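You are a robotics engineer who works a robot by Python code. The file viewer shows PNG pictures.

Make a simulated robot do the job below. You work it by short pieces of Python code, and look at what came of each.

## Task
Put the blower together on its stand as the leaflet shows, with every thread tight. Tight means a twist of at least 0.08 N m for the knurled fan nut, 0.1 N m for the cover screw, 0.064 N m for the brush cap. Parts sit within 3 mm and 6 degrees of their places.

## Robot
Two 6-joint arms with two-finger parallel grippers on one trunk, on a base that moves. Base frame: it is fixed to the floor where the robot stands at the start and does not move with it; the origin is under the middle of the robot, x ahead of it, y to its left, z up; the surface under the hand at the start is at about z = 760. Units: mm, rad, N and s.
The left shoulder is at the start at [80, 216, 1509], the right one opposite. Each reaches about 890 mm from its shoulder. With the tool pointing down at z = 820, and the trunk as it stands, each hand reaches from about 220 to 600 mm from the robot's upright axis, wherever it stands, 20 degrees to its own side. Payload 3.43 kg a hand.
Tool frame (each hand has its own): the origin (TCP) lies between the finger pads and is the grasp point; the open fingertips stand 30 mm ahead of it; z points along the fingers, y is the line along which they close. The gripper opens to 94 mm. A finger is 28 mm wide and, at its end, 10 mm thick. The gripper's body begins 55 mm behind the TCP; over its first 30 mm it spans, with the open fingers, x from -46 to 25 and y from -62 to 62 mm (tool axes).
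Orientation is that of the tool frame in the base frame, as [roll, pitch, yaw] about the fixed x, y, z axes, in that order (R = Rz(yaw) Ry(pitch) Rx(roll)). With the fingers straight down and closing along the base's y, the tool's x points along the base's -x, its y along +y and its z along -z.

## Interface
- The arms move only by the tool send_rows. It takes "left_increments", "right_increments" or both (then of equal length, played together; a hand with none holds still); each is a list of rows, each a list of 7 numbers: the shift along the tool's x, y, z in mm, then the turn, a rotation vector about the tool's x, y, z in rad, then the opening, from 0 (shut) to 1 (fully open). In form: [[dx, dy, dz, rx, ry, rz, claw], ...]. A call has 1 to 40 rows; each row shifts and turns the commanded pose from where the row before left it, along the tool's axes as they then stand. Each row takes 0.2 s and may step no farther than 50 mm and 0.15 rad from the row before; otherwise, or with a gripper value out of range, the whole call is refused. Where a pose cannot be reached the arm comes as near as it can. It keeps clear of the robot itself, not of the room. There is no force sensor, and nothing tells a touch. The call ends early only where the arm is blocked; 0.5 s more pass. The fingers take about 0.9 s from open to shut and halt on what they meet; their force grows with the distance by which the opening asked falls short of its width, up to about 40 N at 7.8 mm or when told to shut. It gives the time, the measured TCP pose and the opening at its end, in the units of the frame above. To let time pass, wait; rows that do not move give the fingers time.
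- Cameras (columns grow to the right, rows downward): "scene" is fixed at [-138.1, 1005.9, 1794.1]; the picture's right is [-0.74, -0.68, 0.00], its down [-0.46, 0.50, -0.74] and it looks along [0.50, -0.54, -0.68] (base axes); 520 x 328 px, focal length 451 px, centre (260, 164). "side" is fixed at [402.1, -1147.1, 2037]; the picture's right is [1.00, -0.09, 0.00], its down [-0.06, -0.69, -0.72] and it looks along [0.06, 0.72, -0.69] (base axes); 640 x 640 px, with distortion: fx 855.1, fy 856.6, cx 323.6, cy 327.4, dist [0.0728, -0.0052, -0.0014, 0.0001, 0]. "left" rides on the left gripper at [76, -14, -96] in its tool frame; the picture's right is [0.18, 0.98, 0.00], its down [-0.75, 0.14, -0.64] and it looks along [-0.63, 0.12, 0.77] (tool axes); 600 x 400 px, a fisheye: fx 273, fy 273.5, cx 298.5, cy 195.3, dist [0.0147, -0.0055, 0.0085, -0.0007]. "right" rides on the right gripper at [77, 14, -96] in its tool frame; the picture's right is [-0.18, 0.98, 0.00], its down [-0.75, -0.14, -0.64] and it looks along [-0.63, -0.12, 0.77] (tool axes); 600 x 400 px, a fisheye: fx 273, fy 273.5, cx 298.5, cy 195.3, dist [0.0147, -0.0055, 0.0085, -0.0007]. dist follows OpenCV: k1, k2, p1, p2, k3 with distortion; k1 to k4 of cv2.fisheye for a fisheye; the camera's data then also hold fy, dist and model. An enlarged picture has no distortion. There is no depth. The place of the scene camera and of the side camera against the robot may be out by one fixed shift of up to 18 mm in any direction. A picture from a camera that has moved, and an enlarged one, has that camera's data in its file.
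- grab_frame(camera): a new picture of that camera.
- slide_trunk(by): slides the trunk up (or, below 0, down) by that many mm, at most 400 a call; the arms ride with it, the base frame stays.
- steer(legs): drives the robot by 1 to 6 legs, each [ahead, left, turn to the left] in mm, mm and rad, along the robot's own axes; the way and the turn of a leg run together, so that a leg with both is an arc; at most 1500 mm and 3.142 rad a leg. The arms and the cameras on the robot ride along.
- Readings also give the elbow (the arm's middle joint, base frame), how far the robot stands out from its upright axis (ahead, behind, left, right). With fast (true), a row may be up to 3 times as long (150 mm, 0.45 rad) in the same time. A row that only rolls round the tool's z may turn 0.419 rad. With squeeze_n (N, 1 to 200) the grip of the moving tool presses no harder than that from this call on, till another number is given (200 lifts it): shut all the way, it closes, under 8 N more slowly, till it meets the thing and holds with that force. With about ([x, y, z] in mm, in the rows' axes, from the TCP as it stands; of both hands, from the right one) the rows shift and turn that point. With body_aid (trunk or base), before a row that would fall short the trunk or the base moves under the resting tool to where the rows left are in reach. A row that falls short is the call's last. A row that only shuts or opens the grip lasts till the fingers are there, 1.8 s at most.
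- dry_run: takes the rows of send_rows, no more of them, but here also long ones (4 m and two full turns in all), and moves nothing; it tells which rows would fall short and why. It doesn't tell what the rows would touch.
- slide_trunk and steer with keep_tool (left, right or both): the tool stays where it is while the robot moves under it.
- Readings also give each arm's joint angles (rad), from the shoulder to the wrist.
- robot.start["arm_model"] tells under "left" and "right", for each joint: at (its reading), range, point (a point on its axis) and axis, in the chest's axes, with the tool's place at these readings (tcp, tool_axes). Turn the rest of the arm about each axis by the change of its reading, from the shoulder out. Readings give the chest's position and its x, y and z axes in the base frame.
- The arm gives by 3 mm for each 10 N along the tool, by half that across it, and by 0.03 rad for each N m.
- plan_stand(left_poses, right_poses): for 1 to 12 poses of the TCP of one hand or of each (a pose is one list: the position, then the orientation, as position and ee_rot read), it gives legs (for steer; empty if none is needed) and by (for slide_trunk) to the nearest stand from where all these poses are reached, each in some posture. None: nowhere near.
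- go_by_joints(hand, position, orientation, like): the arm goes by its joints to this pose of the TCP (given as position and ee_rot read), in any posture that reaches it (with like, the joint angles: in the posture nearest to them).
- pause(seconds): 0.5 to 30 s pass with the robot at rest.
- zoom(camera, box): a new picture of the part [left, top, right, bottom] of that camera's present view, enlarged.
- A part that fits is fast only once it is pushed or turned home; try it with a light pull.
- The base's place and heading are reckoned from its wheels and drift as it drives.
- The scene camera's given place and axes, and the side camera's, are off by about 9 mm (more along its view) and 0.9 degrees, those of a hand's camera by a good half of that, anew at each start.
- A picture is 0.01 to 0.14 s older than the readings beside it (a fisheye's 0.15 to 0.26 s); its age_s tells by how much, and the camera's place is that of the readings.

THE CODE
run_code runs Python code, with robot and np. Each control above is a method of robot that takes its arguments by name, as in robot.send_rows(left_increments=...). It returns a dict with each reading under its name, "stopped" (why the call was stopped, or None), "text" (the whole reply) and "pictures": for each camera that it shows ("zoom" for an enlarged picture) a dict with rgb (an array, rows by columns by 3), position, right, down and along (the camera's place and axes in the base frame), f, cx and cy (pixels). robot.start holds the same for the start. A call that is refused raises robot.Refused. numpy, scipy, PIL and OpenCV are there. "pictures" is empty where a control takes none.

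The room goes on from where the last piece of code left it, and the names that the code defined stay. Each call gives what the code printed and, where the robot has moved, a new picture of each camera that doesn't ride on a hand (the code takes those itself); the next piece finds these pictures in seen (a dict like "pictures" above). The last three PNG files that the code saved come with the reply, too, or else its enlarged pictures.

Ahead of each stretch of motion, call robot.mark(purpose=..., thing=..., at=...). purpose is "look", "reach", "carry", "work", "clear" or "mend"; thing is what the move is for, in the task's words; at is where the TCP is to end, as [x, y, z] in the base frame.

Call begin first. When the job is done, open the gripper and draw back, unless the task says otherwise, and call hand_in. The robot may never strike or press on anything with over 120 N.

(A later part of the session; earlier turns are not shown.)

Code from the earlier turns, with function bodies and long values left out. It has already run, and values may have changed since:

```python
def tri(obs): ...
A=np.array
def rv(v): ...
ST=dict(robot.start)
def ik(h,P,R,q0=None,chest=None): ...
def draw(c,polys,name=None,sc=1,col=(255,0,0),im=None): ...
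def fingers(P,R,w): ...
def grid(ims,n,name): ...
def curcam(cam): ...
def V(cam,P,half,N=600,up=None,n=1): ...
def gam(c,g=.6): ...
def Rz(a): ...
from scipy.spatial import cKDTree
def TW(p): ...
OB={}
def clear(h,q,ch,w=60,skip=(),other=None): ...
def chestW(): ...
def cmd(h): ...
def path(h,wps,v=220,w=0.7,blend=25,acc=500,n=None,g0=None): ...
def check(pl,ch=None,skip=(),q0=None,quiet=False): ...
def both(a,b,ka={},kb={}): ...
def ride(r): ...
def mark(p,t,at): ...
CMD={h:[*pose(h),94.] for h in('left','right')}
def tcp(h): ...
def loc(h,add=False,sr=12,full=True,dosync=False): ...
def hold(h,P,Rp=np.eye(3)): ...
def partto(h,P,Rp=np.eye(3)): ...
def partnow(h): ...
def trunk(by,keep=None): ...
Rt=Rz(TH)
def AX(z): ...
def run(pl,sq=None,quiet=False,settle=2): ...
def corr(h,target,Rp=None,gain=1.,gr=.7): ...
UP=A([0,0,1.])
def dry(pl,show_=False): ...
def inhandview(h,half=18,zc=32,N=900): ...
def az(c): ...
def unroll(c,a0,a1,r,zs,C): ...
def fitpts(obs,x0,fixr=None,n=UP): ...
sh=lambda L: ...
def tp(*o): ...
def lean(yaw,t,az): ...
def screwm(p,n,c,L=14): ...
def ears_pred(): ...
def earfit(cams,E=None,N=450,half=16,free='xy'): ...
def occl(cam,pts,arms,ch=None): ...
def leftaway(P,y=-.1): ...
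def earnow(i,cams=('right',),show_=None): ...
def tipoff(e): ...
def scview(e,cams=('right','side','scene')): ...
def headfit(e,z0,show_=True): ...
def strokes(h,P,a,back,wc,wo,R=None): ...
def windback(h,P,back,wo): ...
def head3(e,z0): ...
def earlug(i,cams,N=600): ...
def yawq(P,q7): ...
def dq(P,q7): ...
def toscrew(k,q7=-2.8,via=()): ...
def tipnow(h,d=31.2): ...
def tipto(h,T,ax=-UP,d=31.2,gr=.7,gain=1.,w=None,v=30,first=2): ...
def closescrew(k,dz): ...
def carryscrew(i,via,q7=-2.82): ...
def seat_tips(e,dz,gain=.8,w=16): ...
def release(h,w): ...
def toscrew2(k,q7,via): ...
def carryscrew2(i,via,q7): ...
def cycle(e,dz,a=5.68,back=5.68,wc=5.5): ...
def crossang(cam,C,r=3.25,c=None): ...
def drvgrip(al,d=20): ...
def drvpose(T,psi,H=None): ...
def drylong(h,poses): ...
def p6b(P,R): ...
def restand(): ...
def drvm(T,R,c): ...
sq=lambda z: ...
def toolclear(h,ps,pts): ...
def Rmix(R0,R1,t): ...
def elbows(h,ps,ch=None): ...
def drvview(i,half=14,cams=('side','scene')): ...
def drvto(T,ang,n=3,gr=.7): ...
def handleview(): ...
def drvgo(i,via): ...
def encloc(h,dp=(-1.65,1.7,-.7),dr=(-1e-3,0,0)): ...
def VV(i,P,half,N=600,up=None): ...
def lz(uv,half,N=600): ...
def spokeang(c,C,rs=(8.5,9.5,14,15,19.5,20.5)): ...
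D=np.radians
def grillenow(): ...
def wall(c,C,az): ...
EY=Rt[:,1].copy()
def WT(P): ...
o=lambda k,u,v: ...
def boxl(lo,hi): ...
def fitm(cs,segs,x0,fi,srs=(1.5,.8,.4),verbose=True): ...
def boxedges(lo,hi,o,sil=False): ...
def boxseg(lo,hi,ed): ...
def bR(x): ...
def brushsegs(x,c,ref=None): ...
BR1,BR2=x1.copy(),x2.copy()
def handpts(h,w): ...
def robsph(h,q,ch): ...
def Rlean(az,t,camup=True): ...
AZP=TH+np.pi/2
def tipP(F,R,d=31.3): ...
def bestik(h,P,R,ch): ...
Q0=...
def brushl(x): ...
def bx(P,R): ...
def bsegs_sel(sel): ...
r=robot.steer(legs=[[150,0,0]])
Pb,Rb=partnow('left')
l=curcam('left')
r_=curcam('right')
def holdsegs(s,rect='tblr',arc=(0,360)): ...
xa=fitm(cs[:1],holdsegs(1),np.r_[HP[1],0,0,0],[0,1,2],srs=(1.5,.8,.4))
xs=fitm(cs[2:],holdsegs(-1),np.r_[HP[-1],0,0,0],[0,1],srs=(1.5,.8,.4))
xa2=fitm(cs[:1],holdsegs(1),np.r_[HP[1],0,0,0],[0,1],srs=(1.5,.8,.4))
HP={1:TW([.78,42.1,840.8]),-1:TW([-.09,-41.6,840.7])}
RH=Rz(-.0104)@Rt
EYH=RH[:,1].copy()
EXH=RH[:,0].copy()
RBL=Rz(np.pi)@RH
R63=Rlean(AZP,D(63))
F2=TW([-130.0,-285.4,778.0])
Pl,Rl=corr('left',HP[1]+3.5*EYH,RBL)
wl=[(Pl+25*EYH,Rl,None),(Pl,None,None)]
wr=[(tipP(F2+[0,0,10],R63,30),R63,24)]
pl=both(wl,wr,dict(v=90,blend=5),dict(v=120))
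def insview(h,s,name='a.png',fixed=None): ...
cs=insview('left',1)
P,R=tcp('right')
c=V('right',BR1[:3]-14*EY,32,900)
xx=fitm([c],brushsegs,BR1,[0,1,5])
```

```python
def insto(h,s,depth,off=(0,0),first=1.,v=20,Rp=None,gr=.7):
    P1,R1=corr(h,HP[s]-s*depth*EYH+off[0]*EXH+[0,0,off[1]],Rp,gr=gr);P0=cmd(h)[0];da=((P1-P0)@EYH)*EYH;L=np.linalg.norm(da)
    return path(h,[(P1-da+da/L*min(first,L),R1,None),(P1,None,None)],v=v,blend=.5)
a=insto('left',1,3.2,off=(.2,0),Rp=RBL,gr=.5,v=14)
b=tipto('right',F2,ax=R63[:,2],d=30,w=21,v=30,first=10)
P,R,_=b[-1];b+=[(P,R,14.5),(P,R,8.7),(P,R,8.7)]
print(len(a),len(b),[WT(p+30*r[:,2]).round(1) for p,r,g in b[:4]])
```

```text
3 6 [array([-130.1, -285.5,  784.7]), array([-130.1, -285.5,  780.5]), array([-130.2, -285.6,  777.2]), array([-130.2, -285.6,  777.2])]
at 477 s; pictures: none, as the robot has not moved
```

```python
run({'left':a,'right':b},settle=2)
cs=insview('left',1)
loc('right');P,R=tcp('right');print('tip',WT(P+R[:,2]*30).round(2))
c=V('right',BR1[:3]-14*EY,32,900);xx=fitm([c],bsegs_sel({'right':['ft','lt','rt','pb','ptf']}),BR1,[0,1],srs=(1,.6,.4));print(WT(xx[:3]).round(2))
draw(gam(c,.7),brushl(BR1)+fingers(P,R,ST['right_grip_width']),'b.png')
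```

```text
left t 478.9 pos [473.2 208.7 838.1] err [2.1 2.3 1.7] [-2. -6. -5.] w 12.2 q [ 0.6   0.11  0.    0.72  1.31 -1.85  0.79] chest z 1434.2
right t 478.9 pos [ 436.1 -206.5  792.6] err [-0.1  1.3  1.8] [-3. -1. -0.] w 12.1 q [ 0.61  0.17  0.    0.85  0.68 -1.9   0.64] chest z 1434.2
loc left (144, 0.13, array([0.04, 0.03, 0.03])) d [-1.62  0.24 -2.17] [-1.9  0.5 -0.8] tcp [471.78 209.51 837.13] -cmd [0.68 3.08 0.75] [-4.3 -4.5 -4.2]
brush front - slot (across, along, up) [ 1.05 -1.06  1.37] axis [-0.003 -1.     0.005] roll -0.004
loc right (155, 0.07, array([0.03, 0.03, 0.04])) d [ 0.13 -2.33 -0.58] [ 0.7  0.5 -0.5] tcp [ 436.24 -207.62  791.45] -cmd [0.13 0.13 0.63] [-0.9 -1.4 -0.4]
tip [-130.   -285.52  777.81]
fit [ 427.462 -171.427  770.518    0.       0.      -0.      12.819    5.948   19.843    9.516   38.114] res 0.018 inl 34 / 36
[-130.07 -274.99  770.52]
at 479 s; pictures: scene, side, a.png, b.png
```

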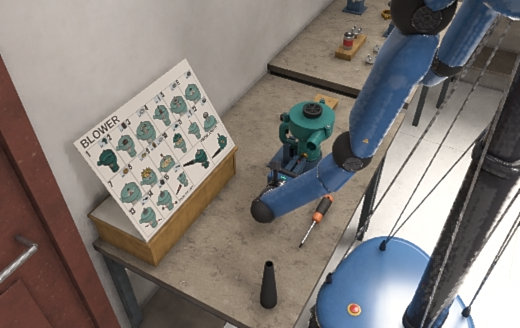

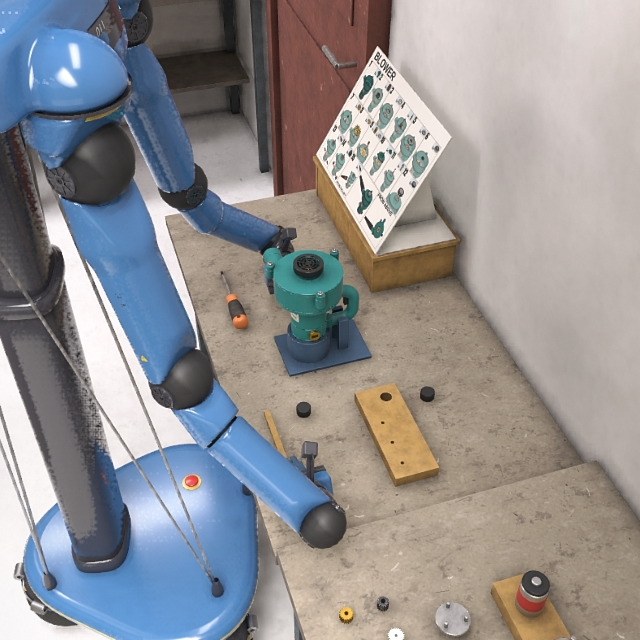

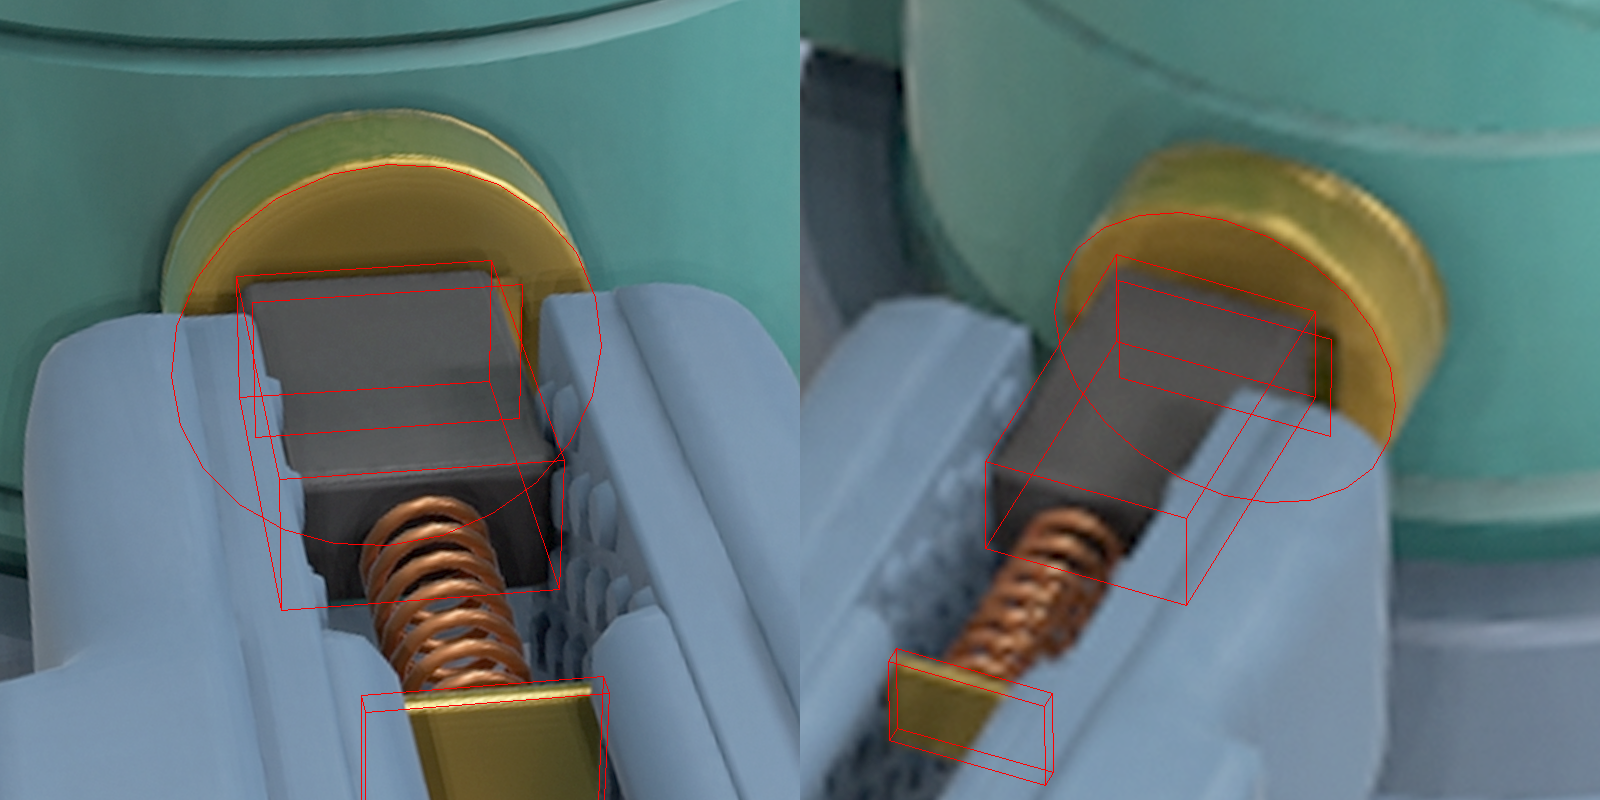

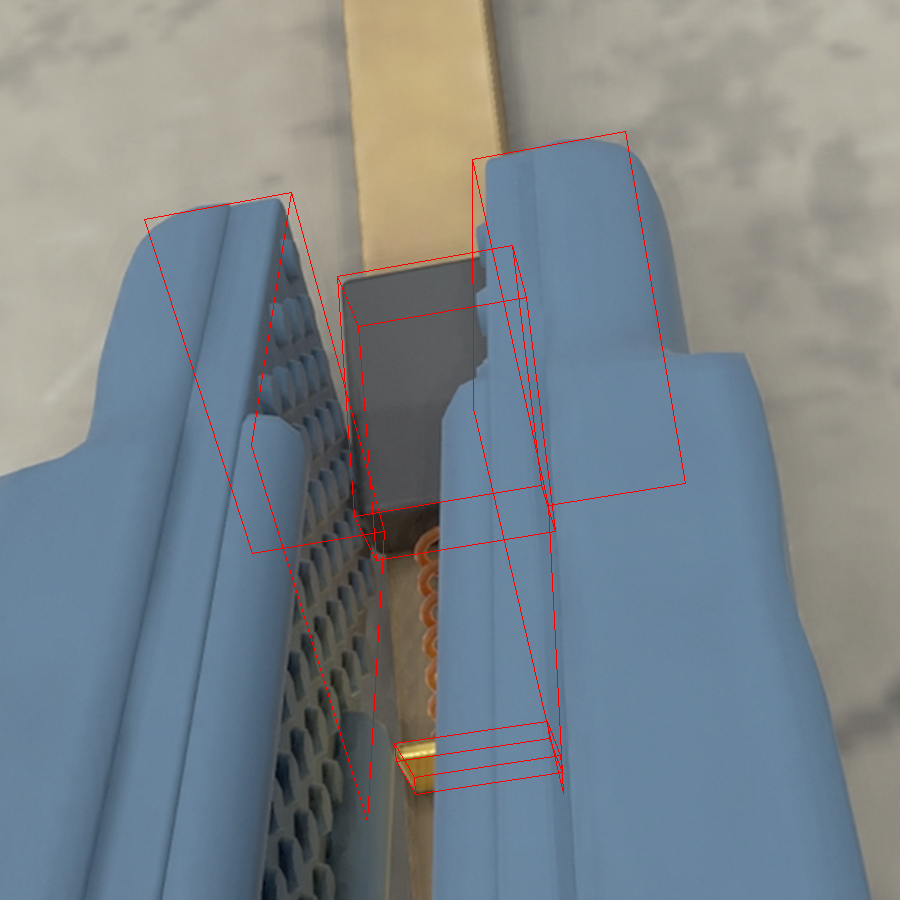

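```python
hold('right',BR1[:3],Rt)
P,R=cmd('left');mark('work','brush',P-9*EYH)
d=-.95*EXH+[0,0,-1.3]
ps=[(P+1.6*EYH,R,8.5),(P+1.6*EYH+d*.5,R,8.5),(P+1.6*EYH+d,R,8.5),(P+1.2*EYH+d,R,8.5)]
run({'left':ps},settle=3)
cs=insview('left',1)
```

```text
hold right [-1.68 -0.03 42.75] [ 0.891  0.002 -0.455]
left t 480.4 pos [471.5 207.1 836.8] err [ 1.6 -0.3  1.7] [-1. -3. -4.] w 12.2 q [ 0.6   0.11  0.    0.72  1.31 -1.84  0.79] chest z 1435.1
loc left (153, 0.11, array([0.04, 0.03, 0.03])) d [-1.93 -0.9  -1.33] [ 0.4  0.7 -1.1] tcp [471.26 207.58 835.76] -cmd [1.36 0.2  0.67] [-1.9 -3.2 -3.7]
brush front - slot (across, along, up) [ 0.14 -2.84 -0.12] axis [-0.003 -1.     0.002] roll -0.003
at 480 s; pictures: scene, side, a.png
```

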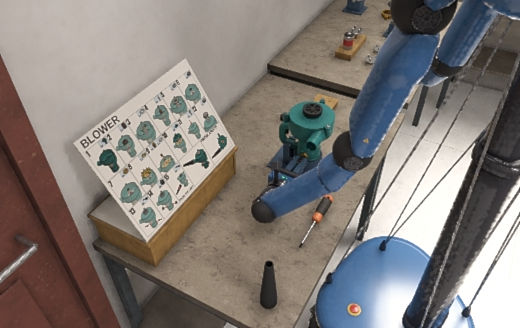

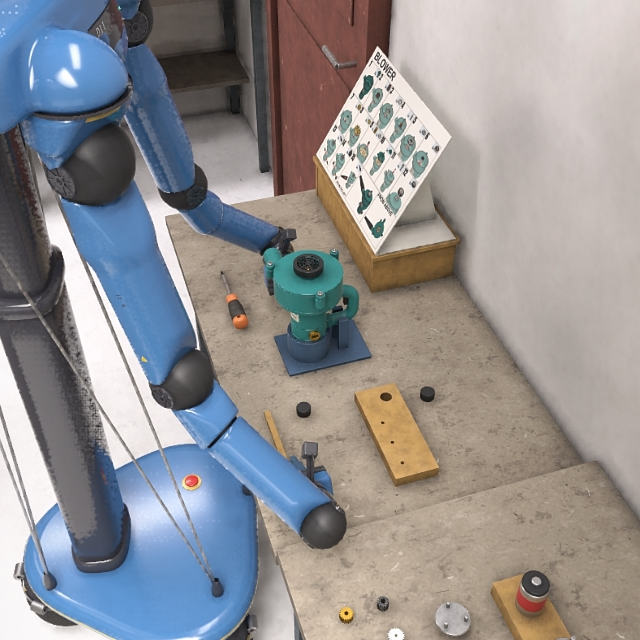

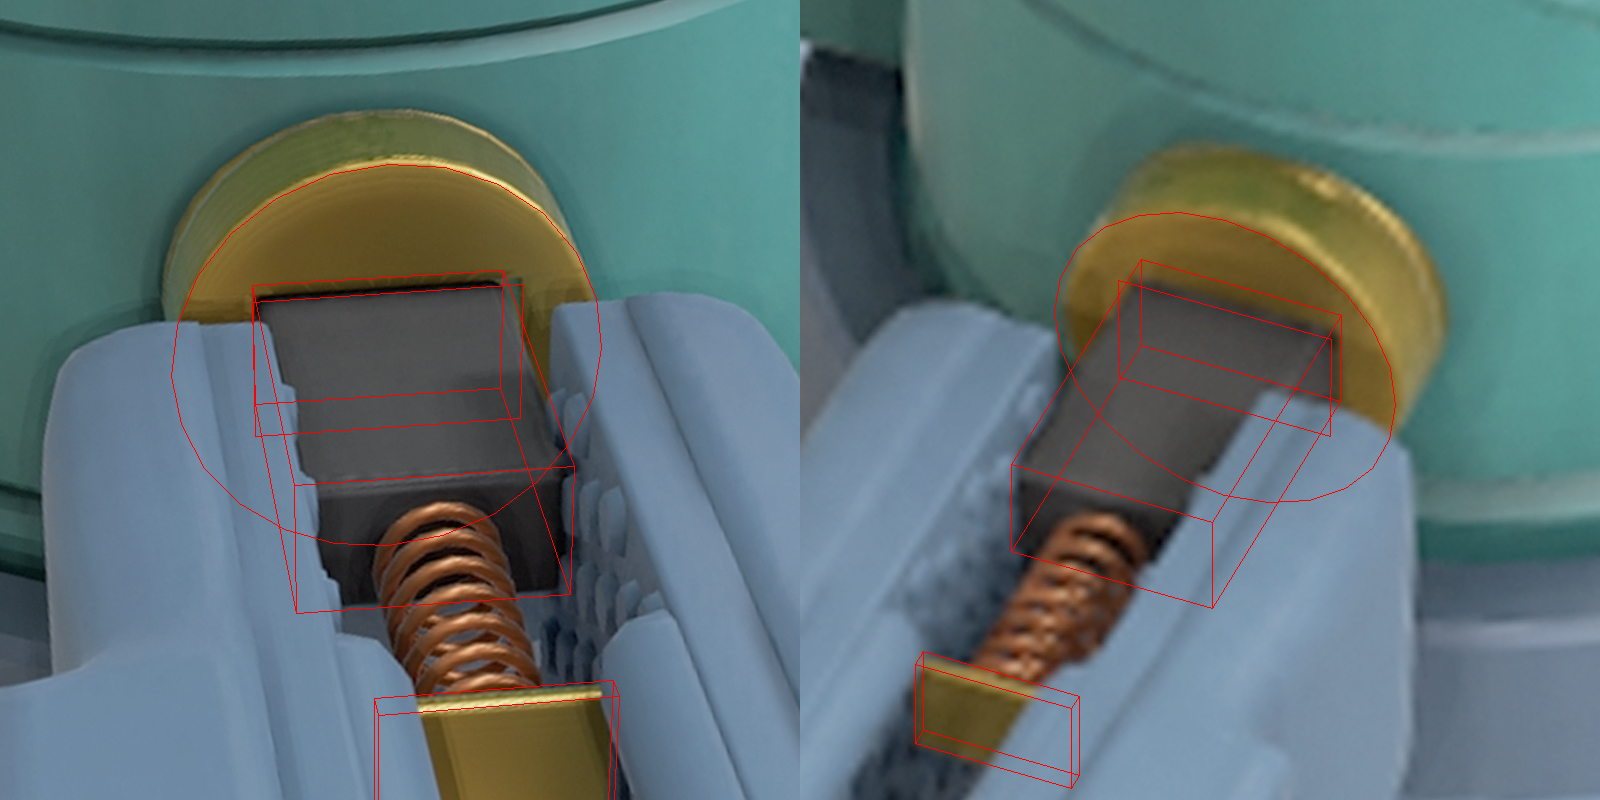

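```python
HP[1]=HP[1]-.85*EYH;HP[-1]=HP[-1]-.85*EYH
OB.pop('brush1')
Pr,Rr=partto('right',HP[-1]-12*EYH,RH);Pf,_=partto('right',HP[-1]+9.5*EYH,RH)
q,e_=ik('right',Pf,Rr,Q0['R3']);print(q.round(2),e_,{k:round(v,1) for k,v in clear('right',q,chestW(),13).items() if v<60})
hp_=handpts('right',13);X=hp_@Rr.T+Pf;t_=cKDTree(OB['housing']);d_=t_.query(X)[0];print('camera',d_[hp_[:,0]>40].min().round(1),'body',d_[(hp_[:,0]<40)&(hp_[:,2]<-54)].min().round(1))
P1,R1=cmd('right');P,R=cmd('left')
wr=[(P1+[0,0,22],None,None),(Pr-50*EYH+[0,0,-8],Rr,None),(Pr,None,None)]
b=path('right',wr,v=200,blend=12);a=path('left',[(P-9.3*EYH,None,None)],v=14)
pl={'left':a,'right':b};check(pl);print(dry(pl)['text'][:200])
```

```text
[-0.18  0.08  0.    1.21  1.11 -1.47  1.31] 2.5612208629482794e-09 {'housing': np.float64(0.5)}
camera 19.4 body 41.6
left rows 4 ikerr (0.0, 9) margin (0.17, 5) dq 0.01 q [ 0.57  0.09  0.    0.73  1.33 -1.82  0.8 ] {'housing': (3, 3), 'driver': (52, 0), 'table_arm': (33, 0), 'table': (30, 0)}
right rows 10 ikerr (0.0, 9) margin (0.04, 5) dq 0.12 q [-0.12  0.08  0.    1.22  1.09 -1.53  1.28] {'housing': (22, 9), 'block': (53, 6), 'next': (30, 0), 'bar': (5, 0), 'capA': (40, 4), 'table': (13, 0)}
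every row is in reach
at 480 s; pictures: scene, side
```

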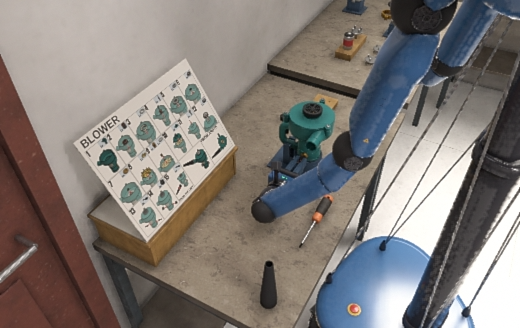

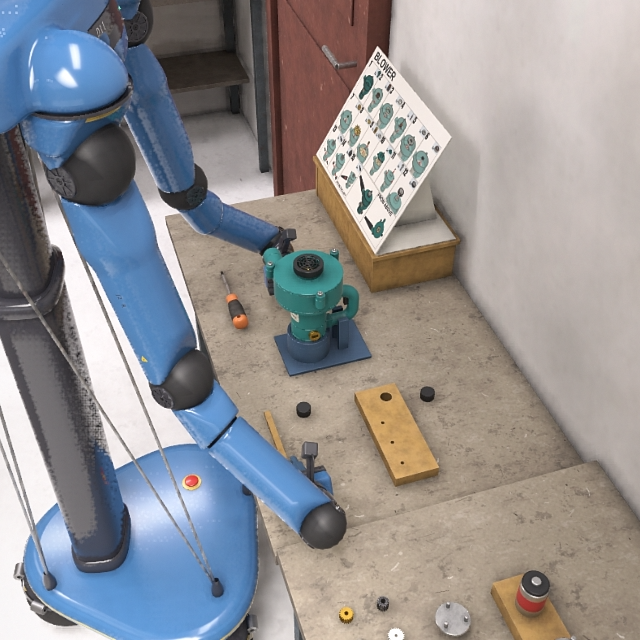

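```python
Pr,Rr=partto('right',HP[-1]-5*EYH,RH)
wr=[(P1+[0,0,22],None,None),(Pr-55*EYH+[0,0,-8],Rr,None),(Pr-18*EYH,None,None),(Pr,None,None)]
pl={'left':a,'right':path('right',wr,v=190,blend=10,acc=300)}
mark('carry','brush',Pr)
run(pl,settle=3)
cs=insview('left',1);cs2=insview('right',-1,'b.png')
```

```text
left t 483.3 pos [473.5 197.9 834.9] err [ 1.5 -0.4 -0.2] [-1. -5.  0.] w 12.2 q [ 0.57  0.1   0.    0.73  1.33 -1.83  0.79] chest z 1435.1
right t 483.3 pos [509.3  44.  861.9] err [0.7 0.1 0.3] [-5.  1.  3.] w 12.1 q [-0.14  0.08  0.    1.22  1.09 -1.52  1.29] chest z 1435.1
loc left (153, 0.13, array([0.04, 0.03, 0.03])) d [-1.83  0.26 -1.89] [-1.8  0.9 -0.4] tcp [472.51 199.14 835.49] -cmd [0.51 0.82 0.4 ] [-3.  -3.6 -2.5]
brush front - slot (across, along, up) [ -0.5  -10.48  -0.34] axis [-0.002 -1.     0.003] roll -0.003
loc right (163, 0.12, array([0.05, 0.03, 0.03])) d [ 0.93 -2.75 -0.1 ] [-0.7  0.6  0.2] tcp [508.71  42.44 860.21] -cmd [ 0.16 -1.49 -1.42] [-2.8  1.6  4. ]
brush front - slot (across, along, up) [-0.38 -6.54 -1.51] axis [-0.004  1.    -0.002] roll -0.002
at 483 s; pictures: scene, side, a.png, b.png
```

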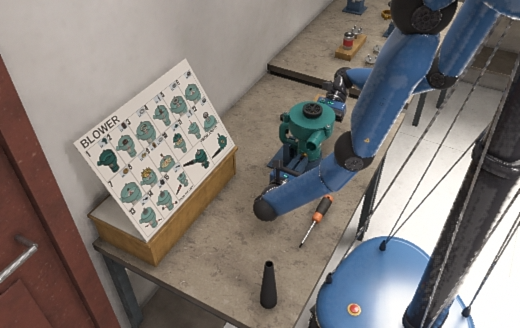

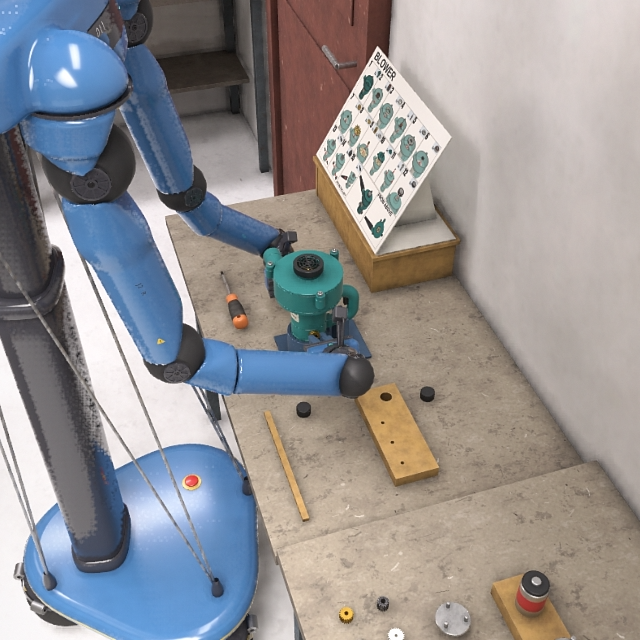

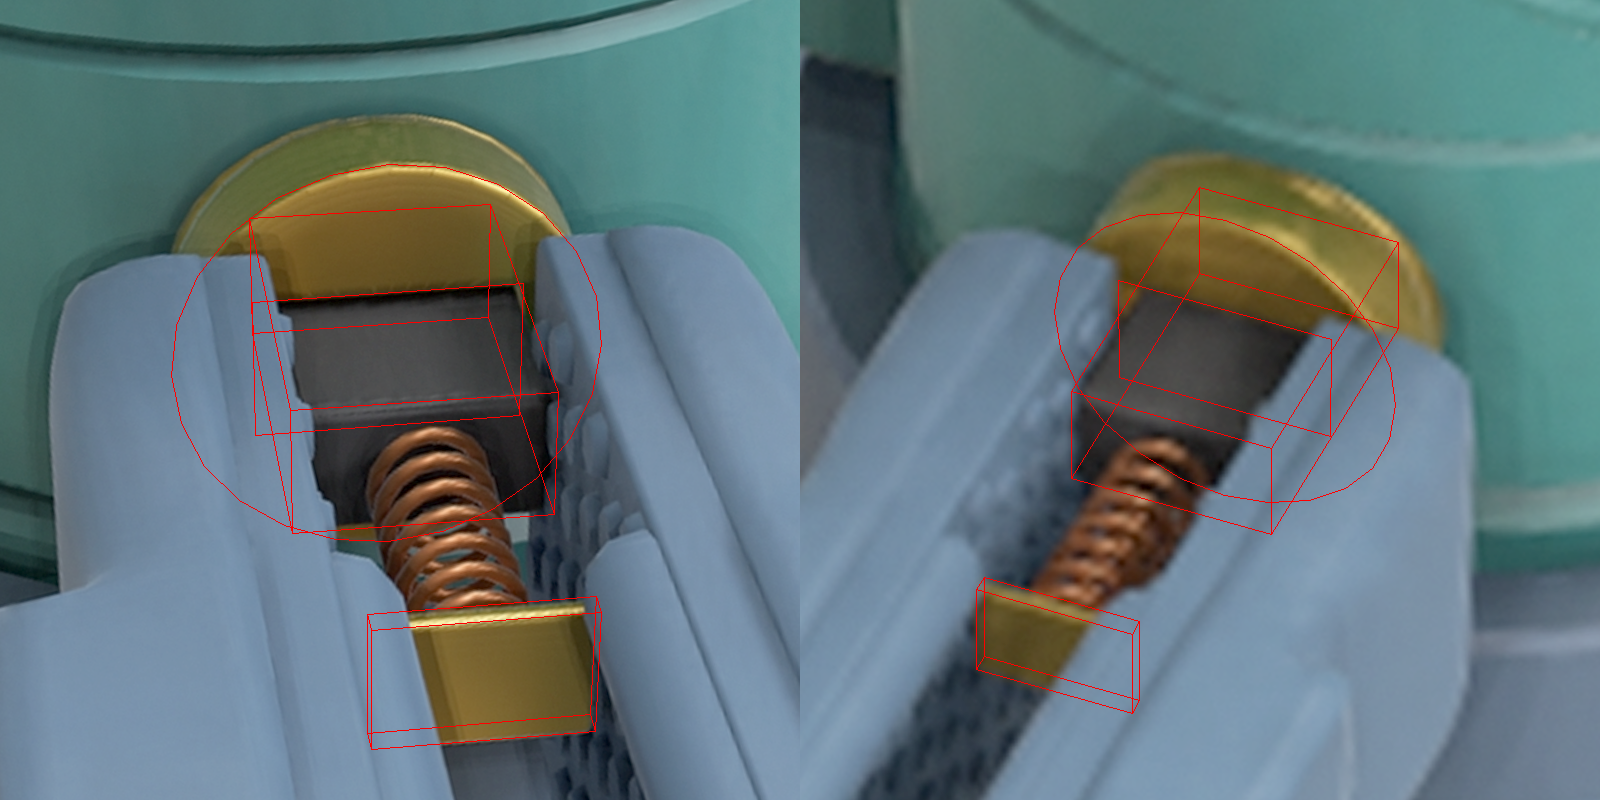

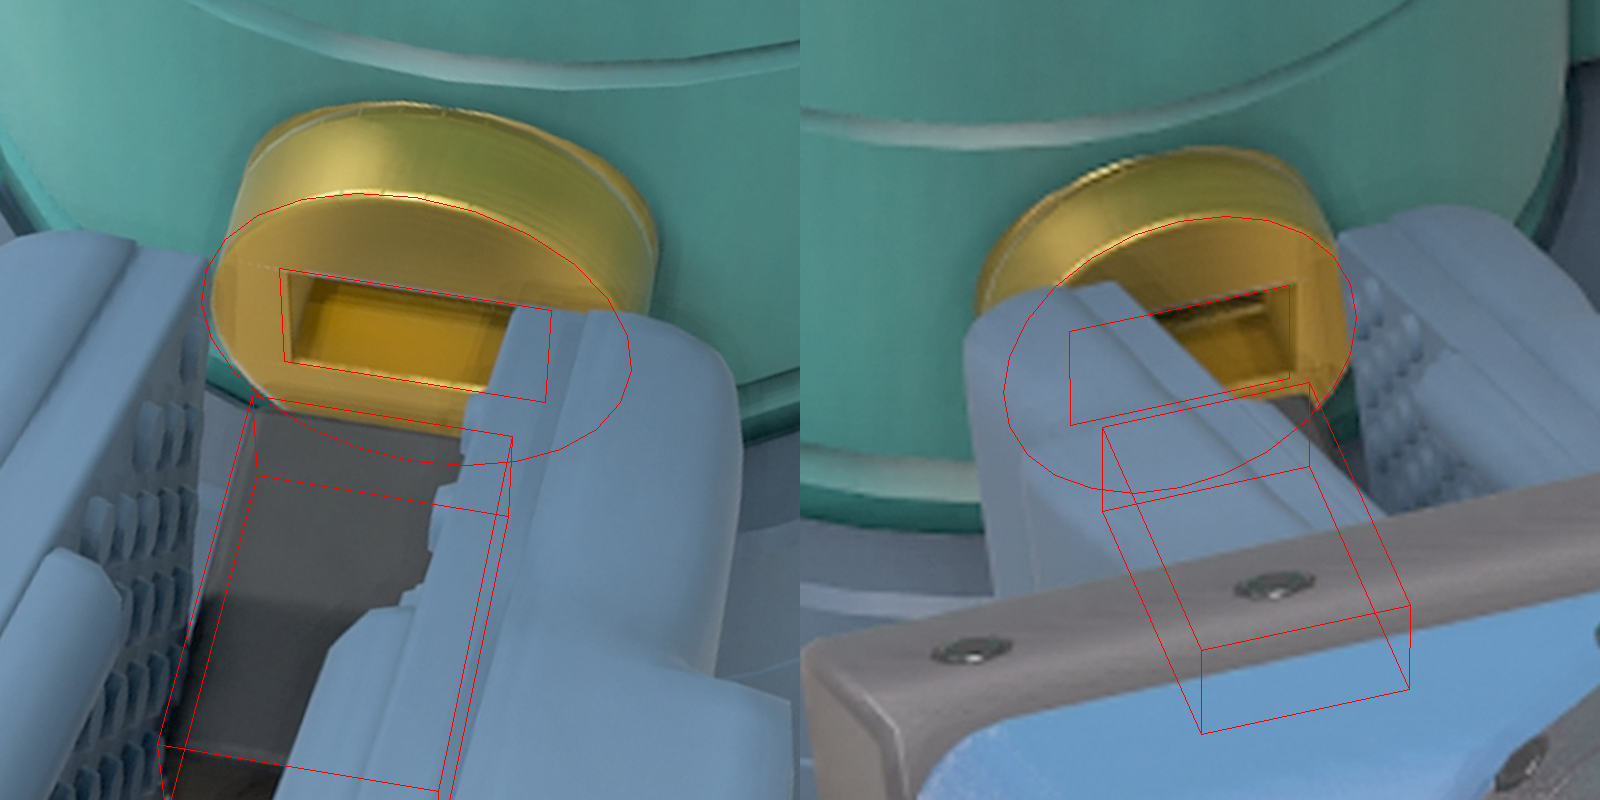

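```python
HP[-1]=HP[-1]+.42*EXH;HP[1]=HP[1]-.4*EXH
RH=Rz(-.001)@Rt;EYH=RH[:,1].copy();EXH=RH[:,0].copy();RBL=Rz(np.pi)@RH
P,R=cmd('left');Pb_=P+29.5*EYH+[0,0,1.5]
a=[(P,R,20),(P,R,20)]+[(P+(Pb_-P)*t,R,20) for t in(.15,.5,.85,1)]
b=insto('right',-1,-1.2,Rp=RH,gr=.5,first=3,v=10)
mark('work','brush',P-5*EYH)
run({'left':a,'right':b},settle=3)
loc('left');P,R=tcp('left');print('tip',(RH.T@(P+31.5*R[:,2]-HP[1])).round(2))
cl=[V('left',HP[1]+14*EYH,28,800,up=UP),V('scene',HP[1]+14*EYH,28,800,up=UP)]
grid([gam(c,.7) for c in cl],2,'a.png');cs2=insview('right',-1,'b.png')
```

```text
left t 485.2 pos [466.6 226.8 836.7] err [ 1.5 -0.2  0.1] [ 0. -6. -3.] w 20.1 q [ 0.66  0.14  0.    0.68  1.25 -1.89  0.76] chest z 1435.1
right t 485.2 pos [508.7  50.  864.4] err [0.5 0.7 1.3] [-6.  1. -0.] w 12.1 q [-0.16  0.08  0.    1.23  1.09 -1.51  1.3 ] chest z 1435.1
loc left (231, 0.11, array([0.03, 0.02, 0.02])) d [-1.18 -0.32 -2.04] [-2.1  1.3  0.9] tcp [465.97 227.76 836.35] -cmd [ 0.89  0.77 -0.23] [-3.4 -3.2 -2.2]
tip [ 0.52 31.17 -4.45]
loc right (149, 0.1, array([0.05, 0.04, 0.03])) d [ 0.06 -2.28 -1.79] [-0.2  1.7  0.8] tcp [508.25  48.2  862.01] -cmd [ 0.03 -1.11 -1.09] [-3.1  2.3  1.1]
brush front - slot (across, along, up) [ 0.06 -0.8   0.33] axis [ 0.006  1.    -0.001] roll -0.002
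at 485 s; pictures: scene, side, a.png, b.png
```

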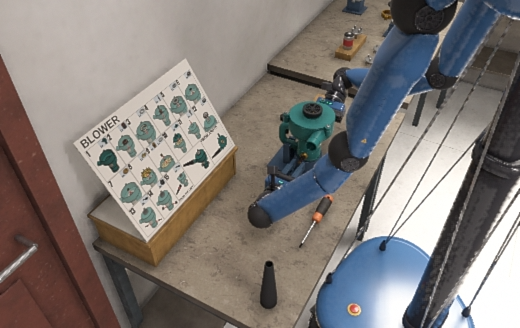

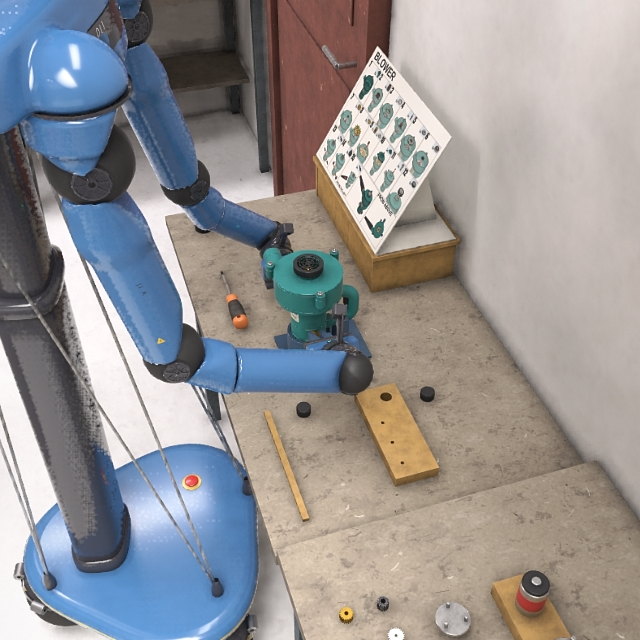

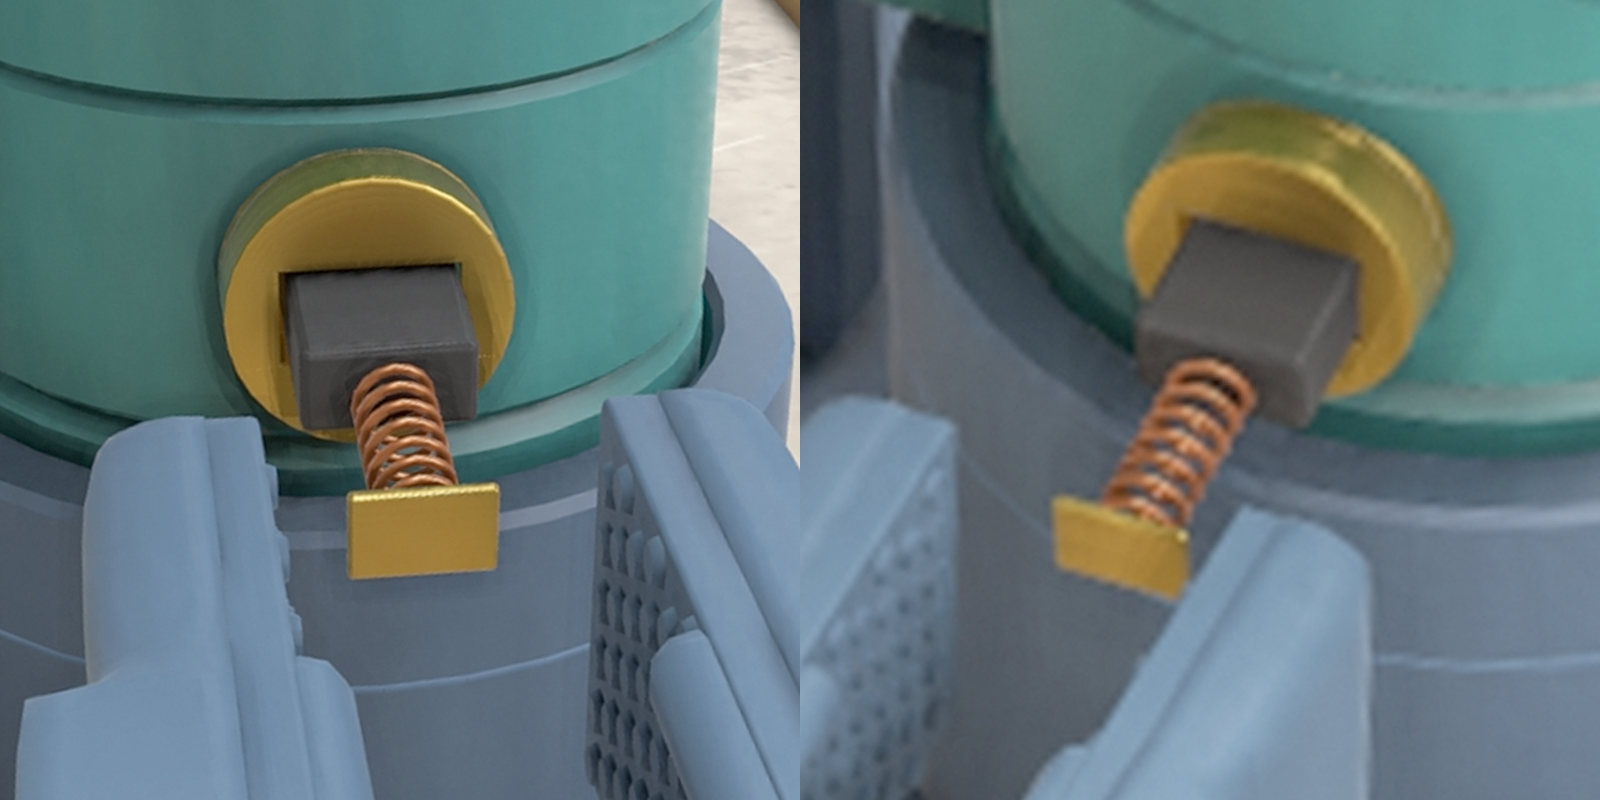

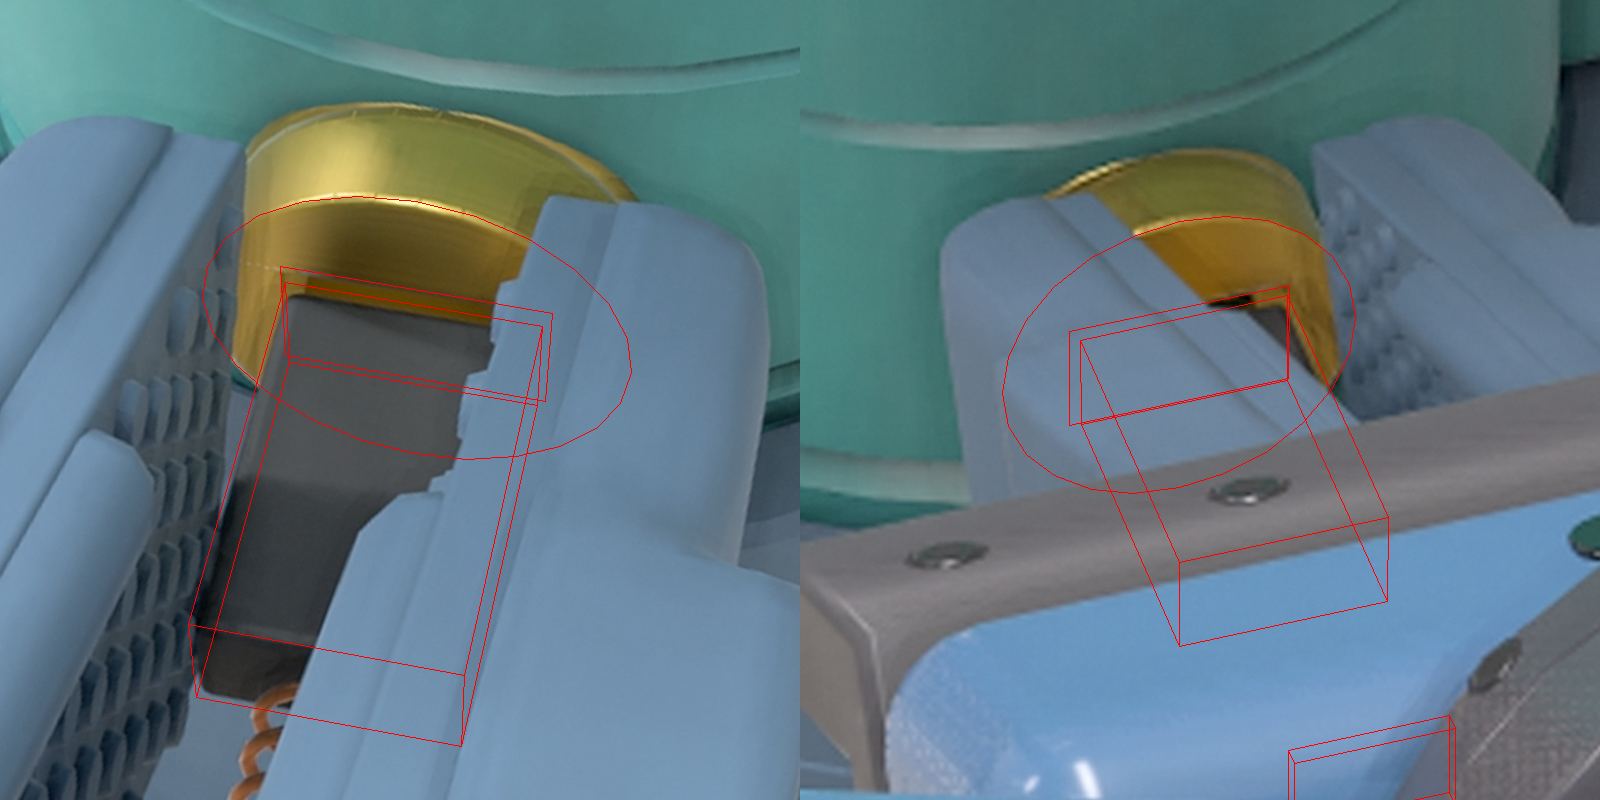

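```python
for k,(u1,u2) in dict(tl=((348,493),(254,497)),bl=((349,579),(255,562)),tr=((499,486),(388,534))).items():
    P_,e=tri([(cl[0],u1),(cl[1],u2)]);print(k,(RH.T@(P_-HP[1])).round(2),np.round(e,2))
xb0=bx(HP[1]-10.5*EYH,RBL@rv([.05,0,0]))
xx=fitm(cl,bsegs_sel({'left':['pt','pb','pl','pr'],'scene':['pb','ptf']}),xb0,[0,1,2],srs=(1.5,.8,.4))
print((RH.T@(xx[:3]-38*bR(xx)[:,1]-HP[1])).round(2))
# commutator size from stored views
cc=[VV(i,A([630.8,-34.8,800]),40,450,up=UP) for i in(0,1,3,14,17,19,20,21)]
grid([gam(c,.7) for c in cc],4,'a.png')
```

```text
tl [ 5.25 27.94  0.76] [0.02 0.02]
bl [ 5.29 27.66 -5.8 ] [0.1 0.1]
tr [-4.68 27.57  0.34] [0.02 0.02]
fit [482.359 157.518 840.341  -0.018   0.076   3.14   12.819   5.948  19.843   9.516  38.114] res 0.083 inl 50 / 55
[ 0.33 28.5  -2.36]
at 485 s; pictures: a.png
```

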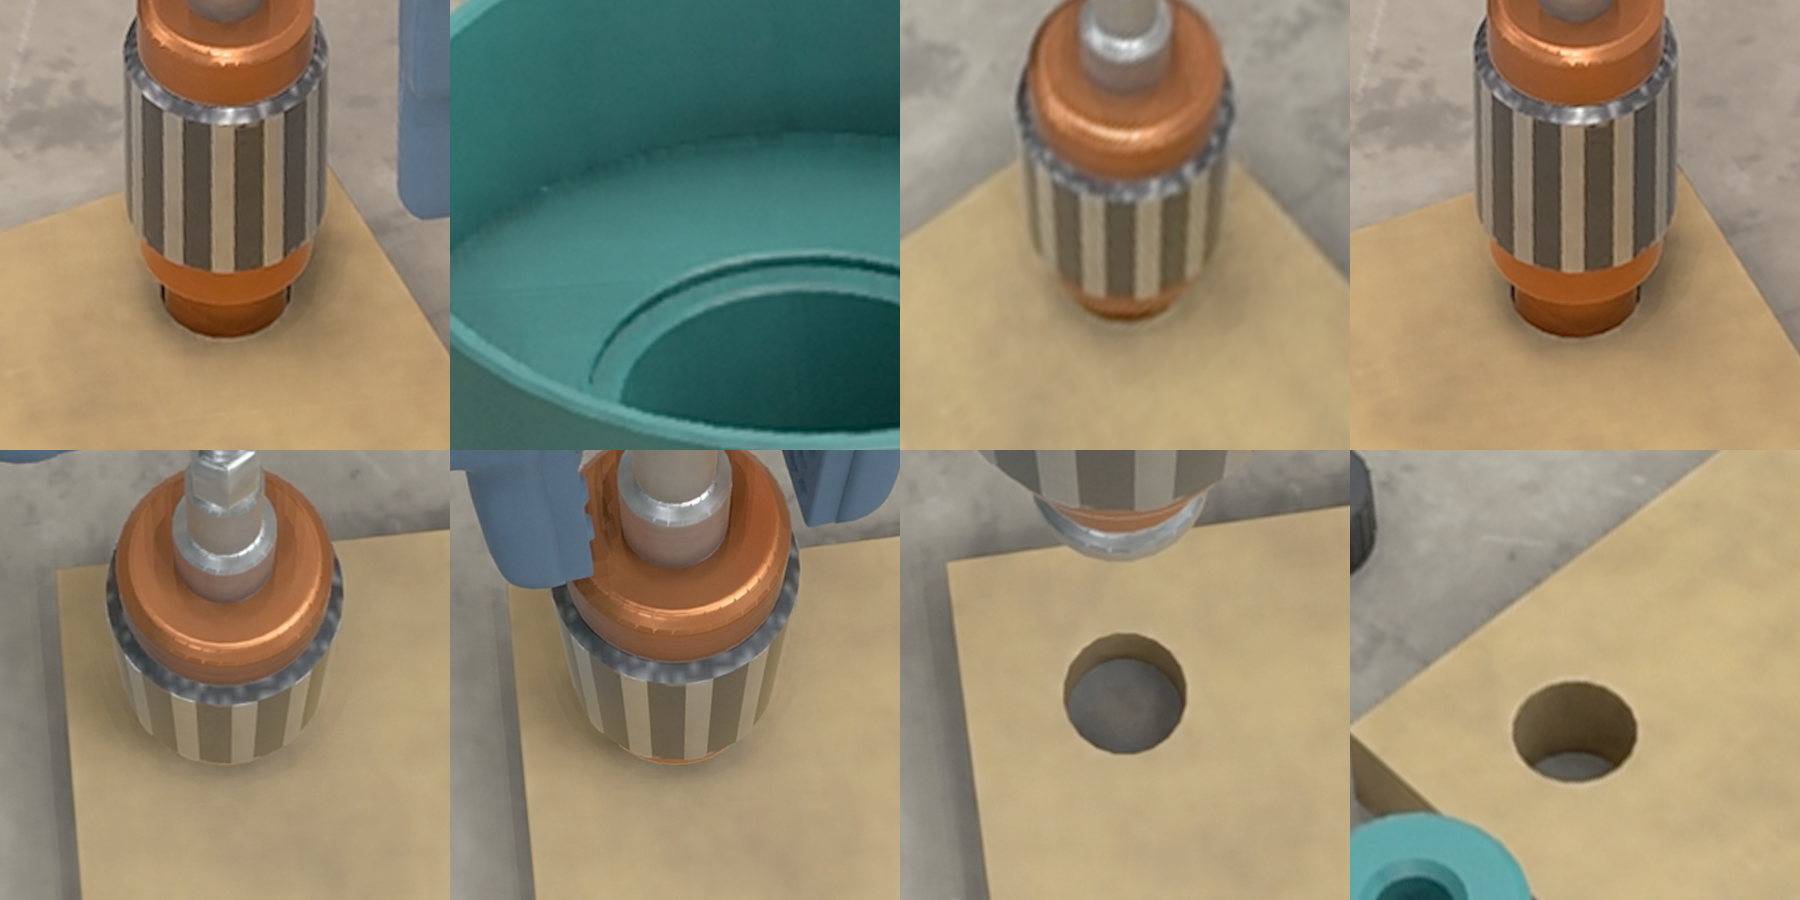

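```python
P,R=cmd('left')
a=[(P,R,0),(P,R,0)]
CMD['left'][2]=0;a+=path('left',[(P-3.4*EYH,None,0),(P-13*EYH+[0,0,1.9],None,0),(P-26*EYH+[0,0,2.2],None,0)],v=22,blend=1);CMD['left'][2]=20
P1,R1=cmd('right');b=[(P1+EYH*t+[0,0,-.25],R1,8.7) for t in(.3,1.2,2.2,3.0)]
run({'left':a,'right':b},settle=3)
loc('left');P,R=tcp('left');print('tip',(RH.T@(P+31.5*R[:,2]-HP[1])).round(2))
cl=[V('left',HP[1]+6*EYH,24,800,up=UP),V('scene',HP[1]+6*EYH,24,800,up=UP)]
grid([gam(c,.7) for c in cl],2,'a.png');cs2=insview('right',-1,'b.png')
```

```text
left t 489.0 pos [472.6 202.3 839.5] err [1.4 0.6 0.7] [-2. -5. -1.] w 0.0 q [ 0.58  0.09  0.    0.76  1.32 -1.84  0.81] chest z 1434.6
right t 489.0 pos [509.4  52.7 862.7] err [ 1.9  0.5 -0.2] [-7.  3.  2.] w 12.1 q [-0.16  0.08  0.    1.22  1.1  -1.5   1.3 ] chest z 1434.6
loc left (134, 0.13, array([0.04, 0.03, 0.03])) d [-1.5  -0.47 -1.98] [-0.1  0.5 -1.2] tcp [472.01 203.72 839.15] -cmd [0.83 2.   0.37] [-3.8 -4.1 -2. ]
tip [ 0.76  6.39 -1.63]
loc right (149, 0.1, array([0.06, 0.04, 0.03])) d [-0.52  0.01  0.55] [ 1.7 -0.3 -1.1] tcp [507.94  51.99 861.79] -cmd [ 0.42 -0.24 -1.06] [-4.   2.7  2.8]
brush front - slot (across, along, up) [0.57 2.94 0.08] axis [ 0.004  1.    -0.002] roll -0.002
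at 489 s; pictures: scene, side, a.png, b.png
```

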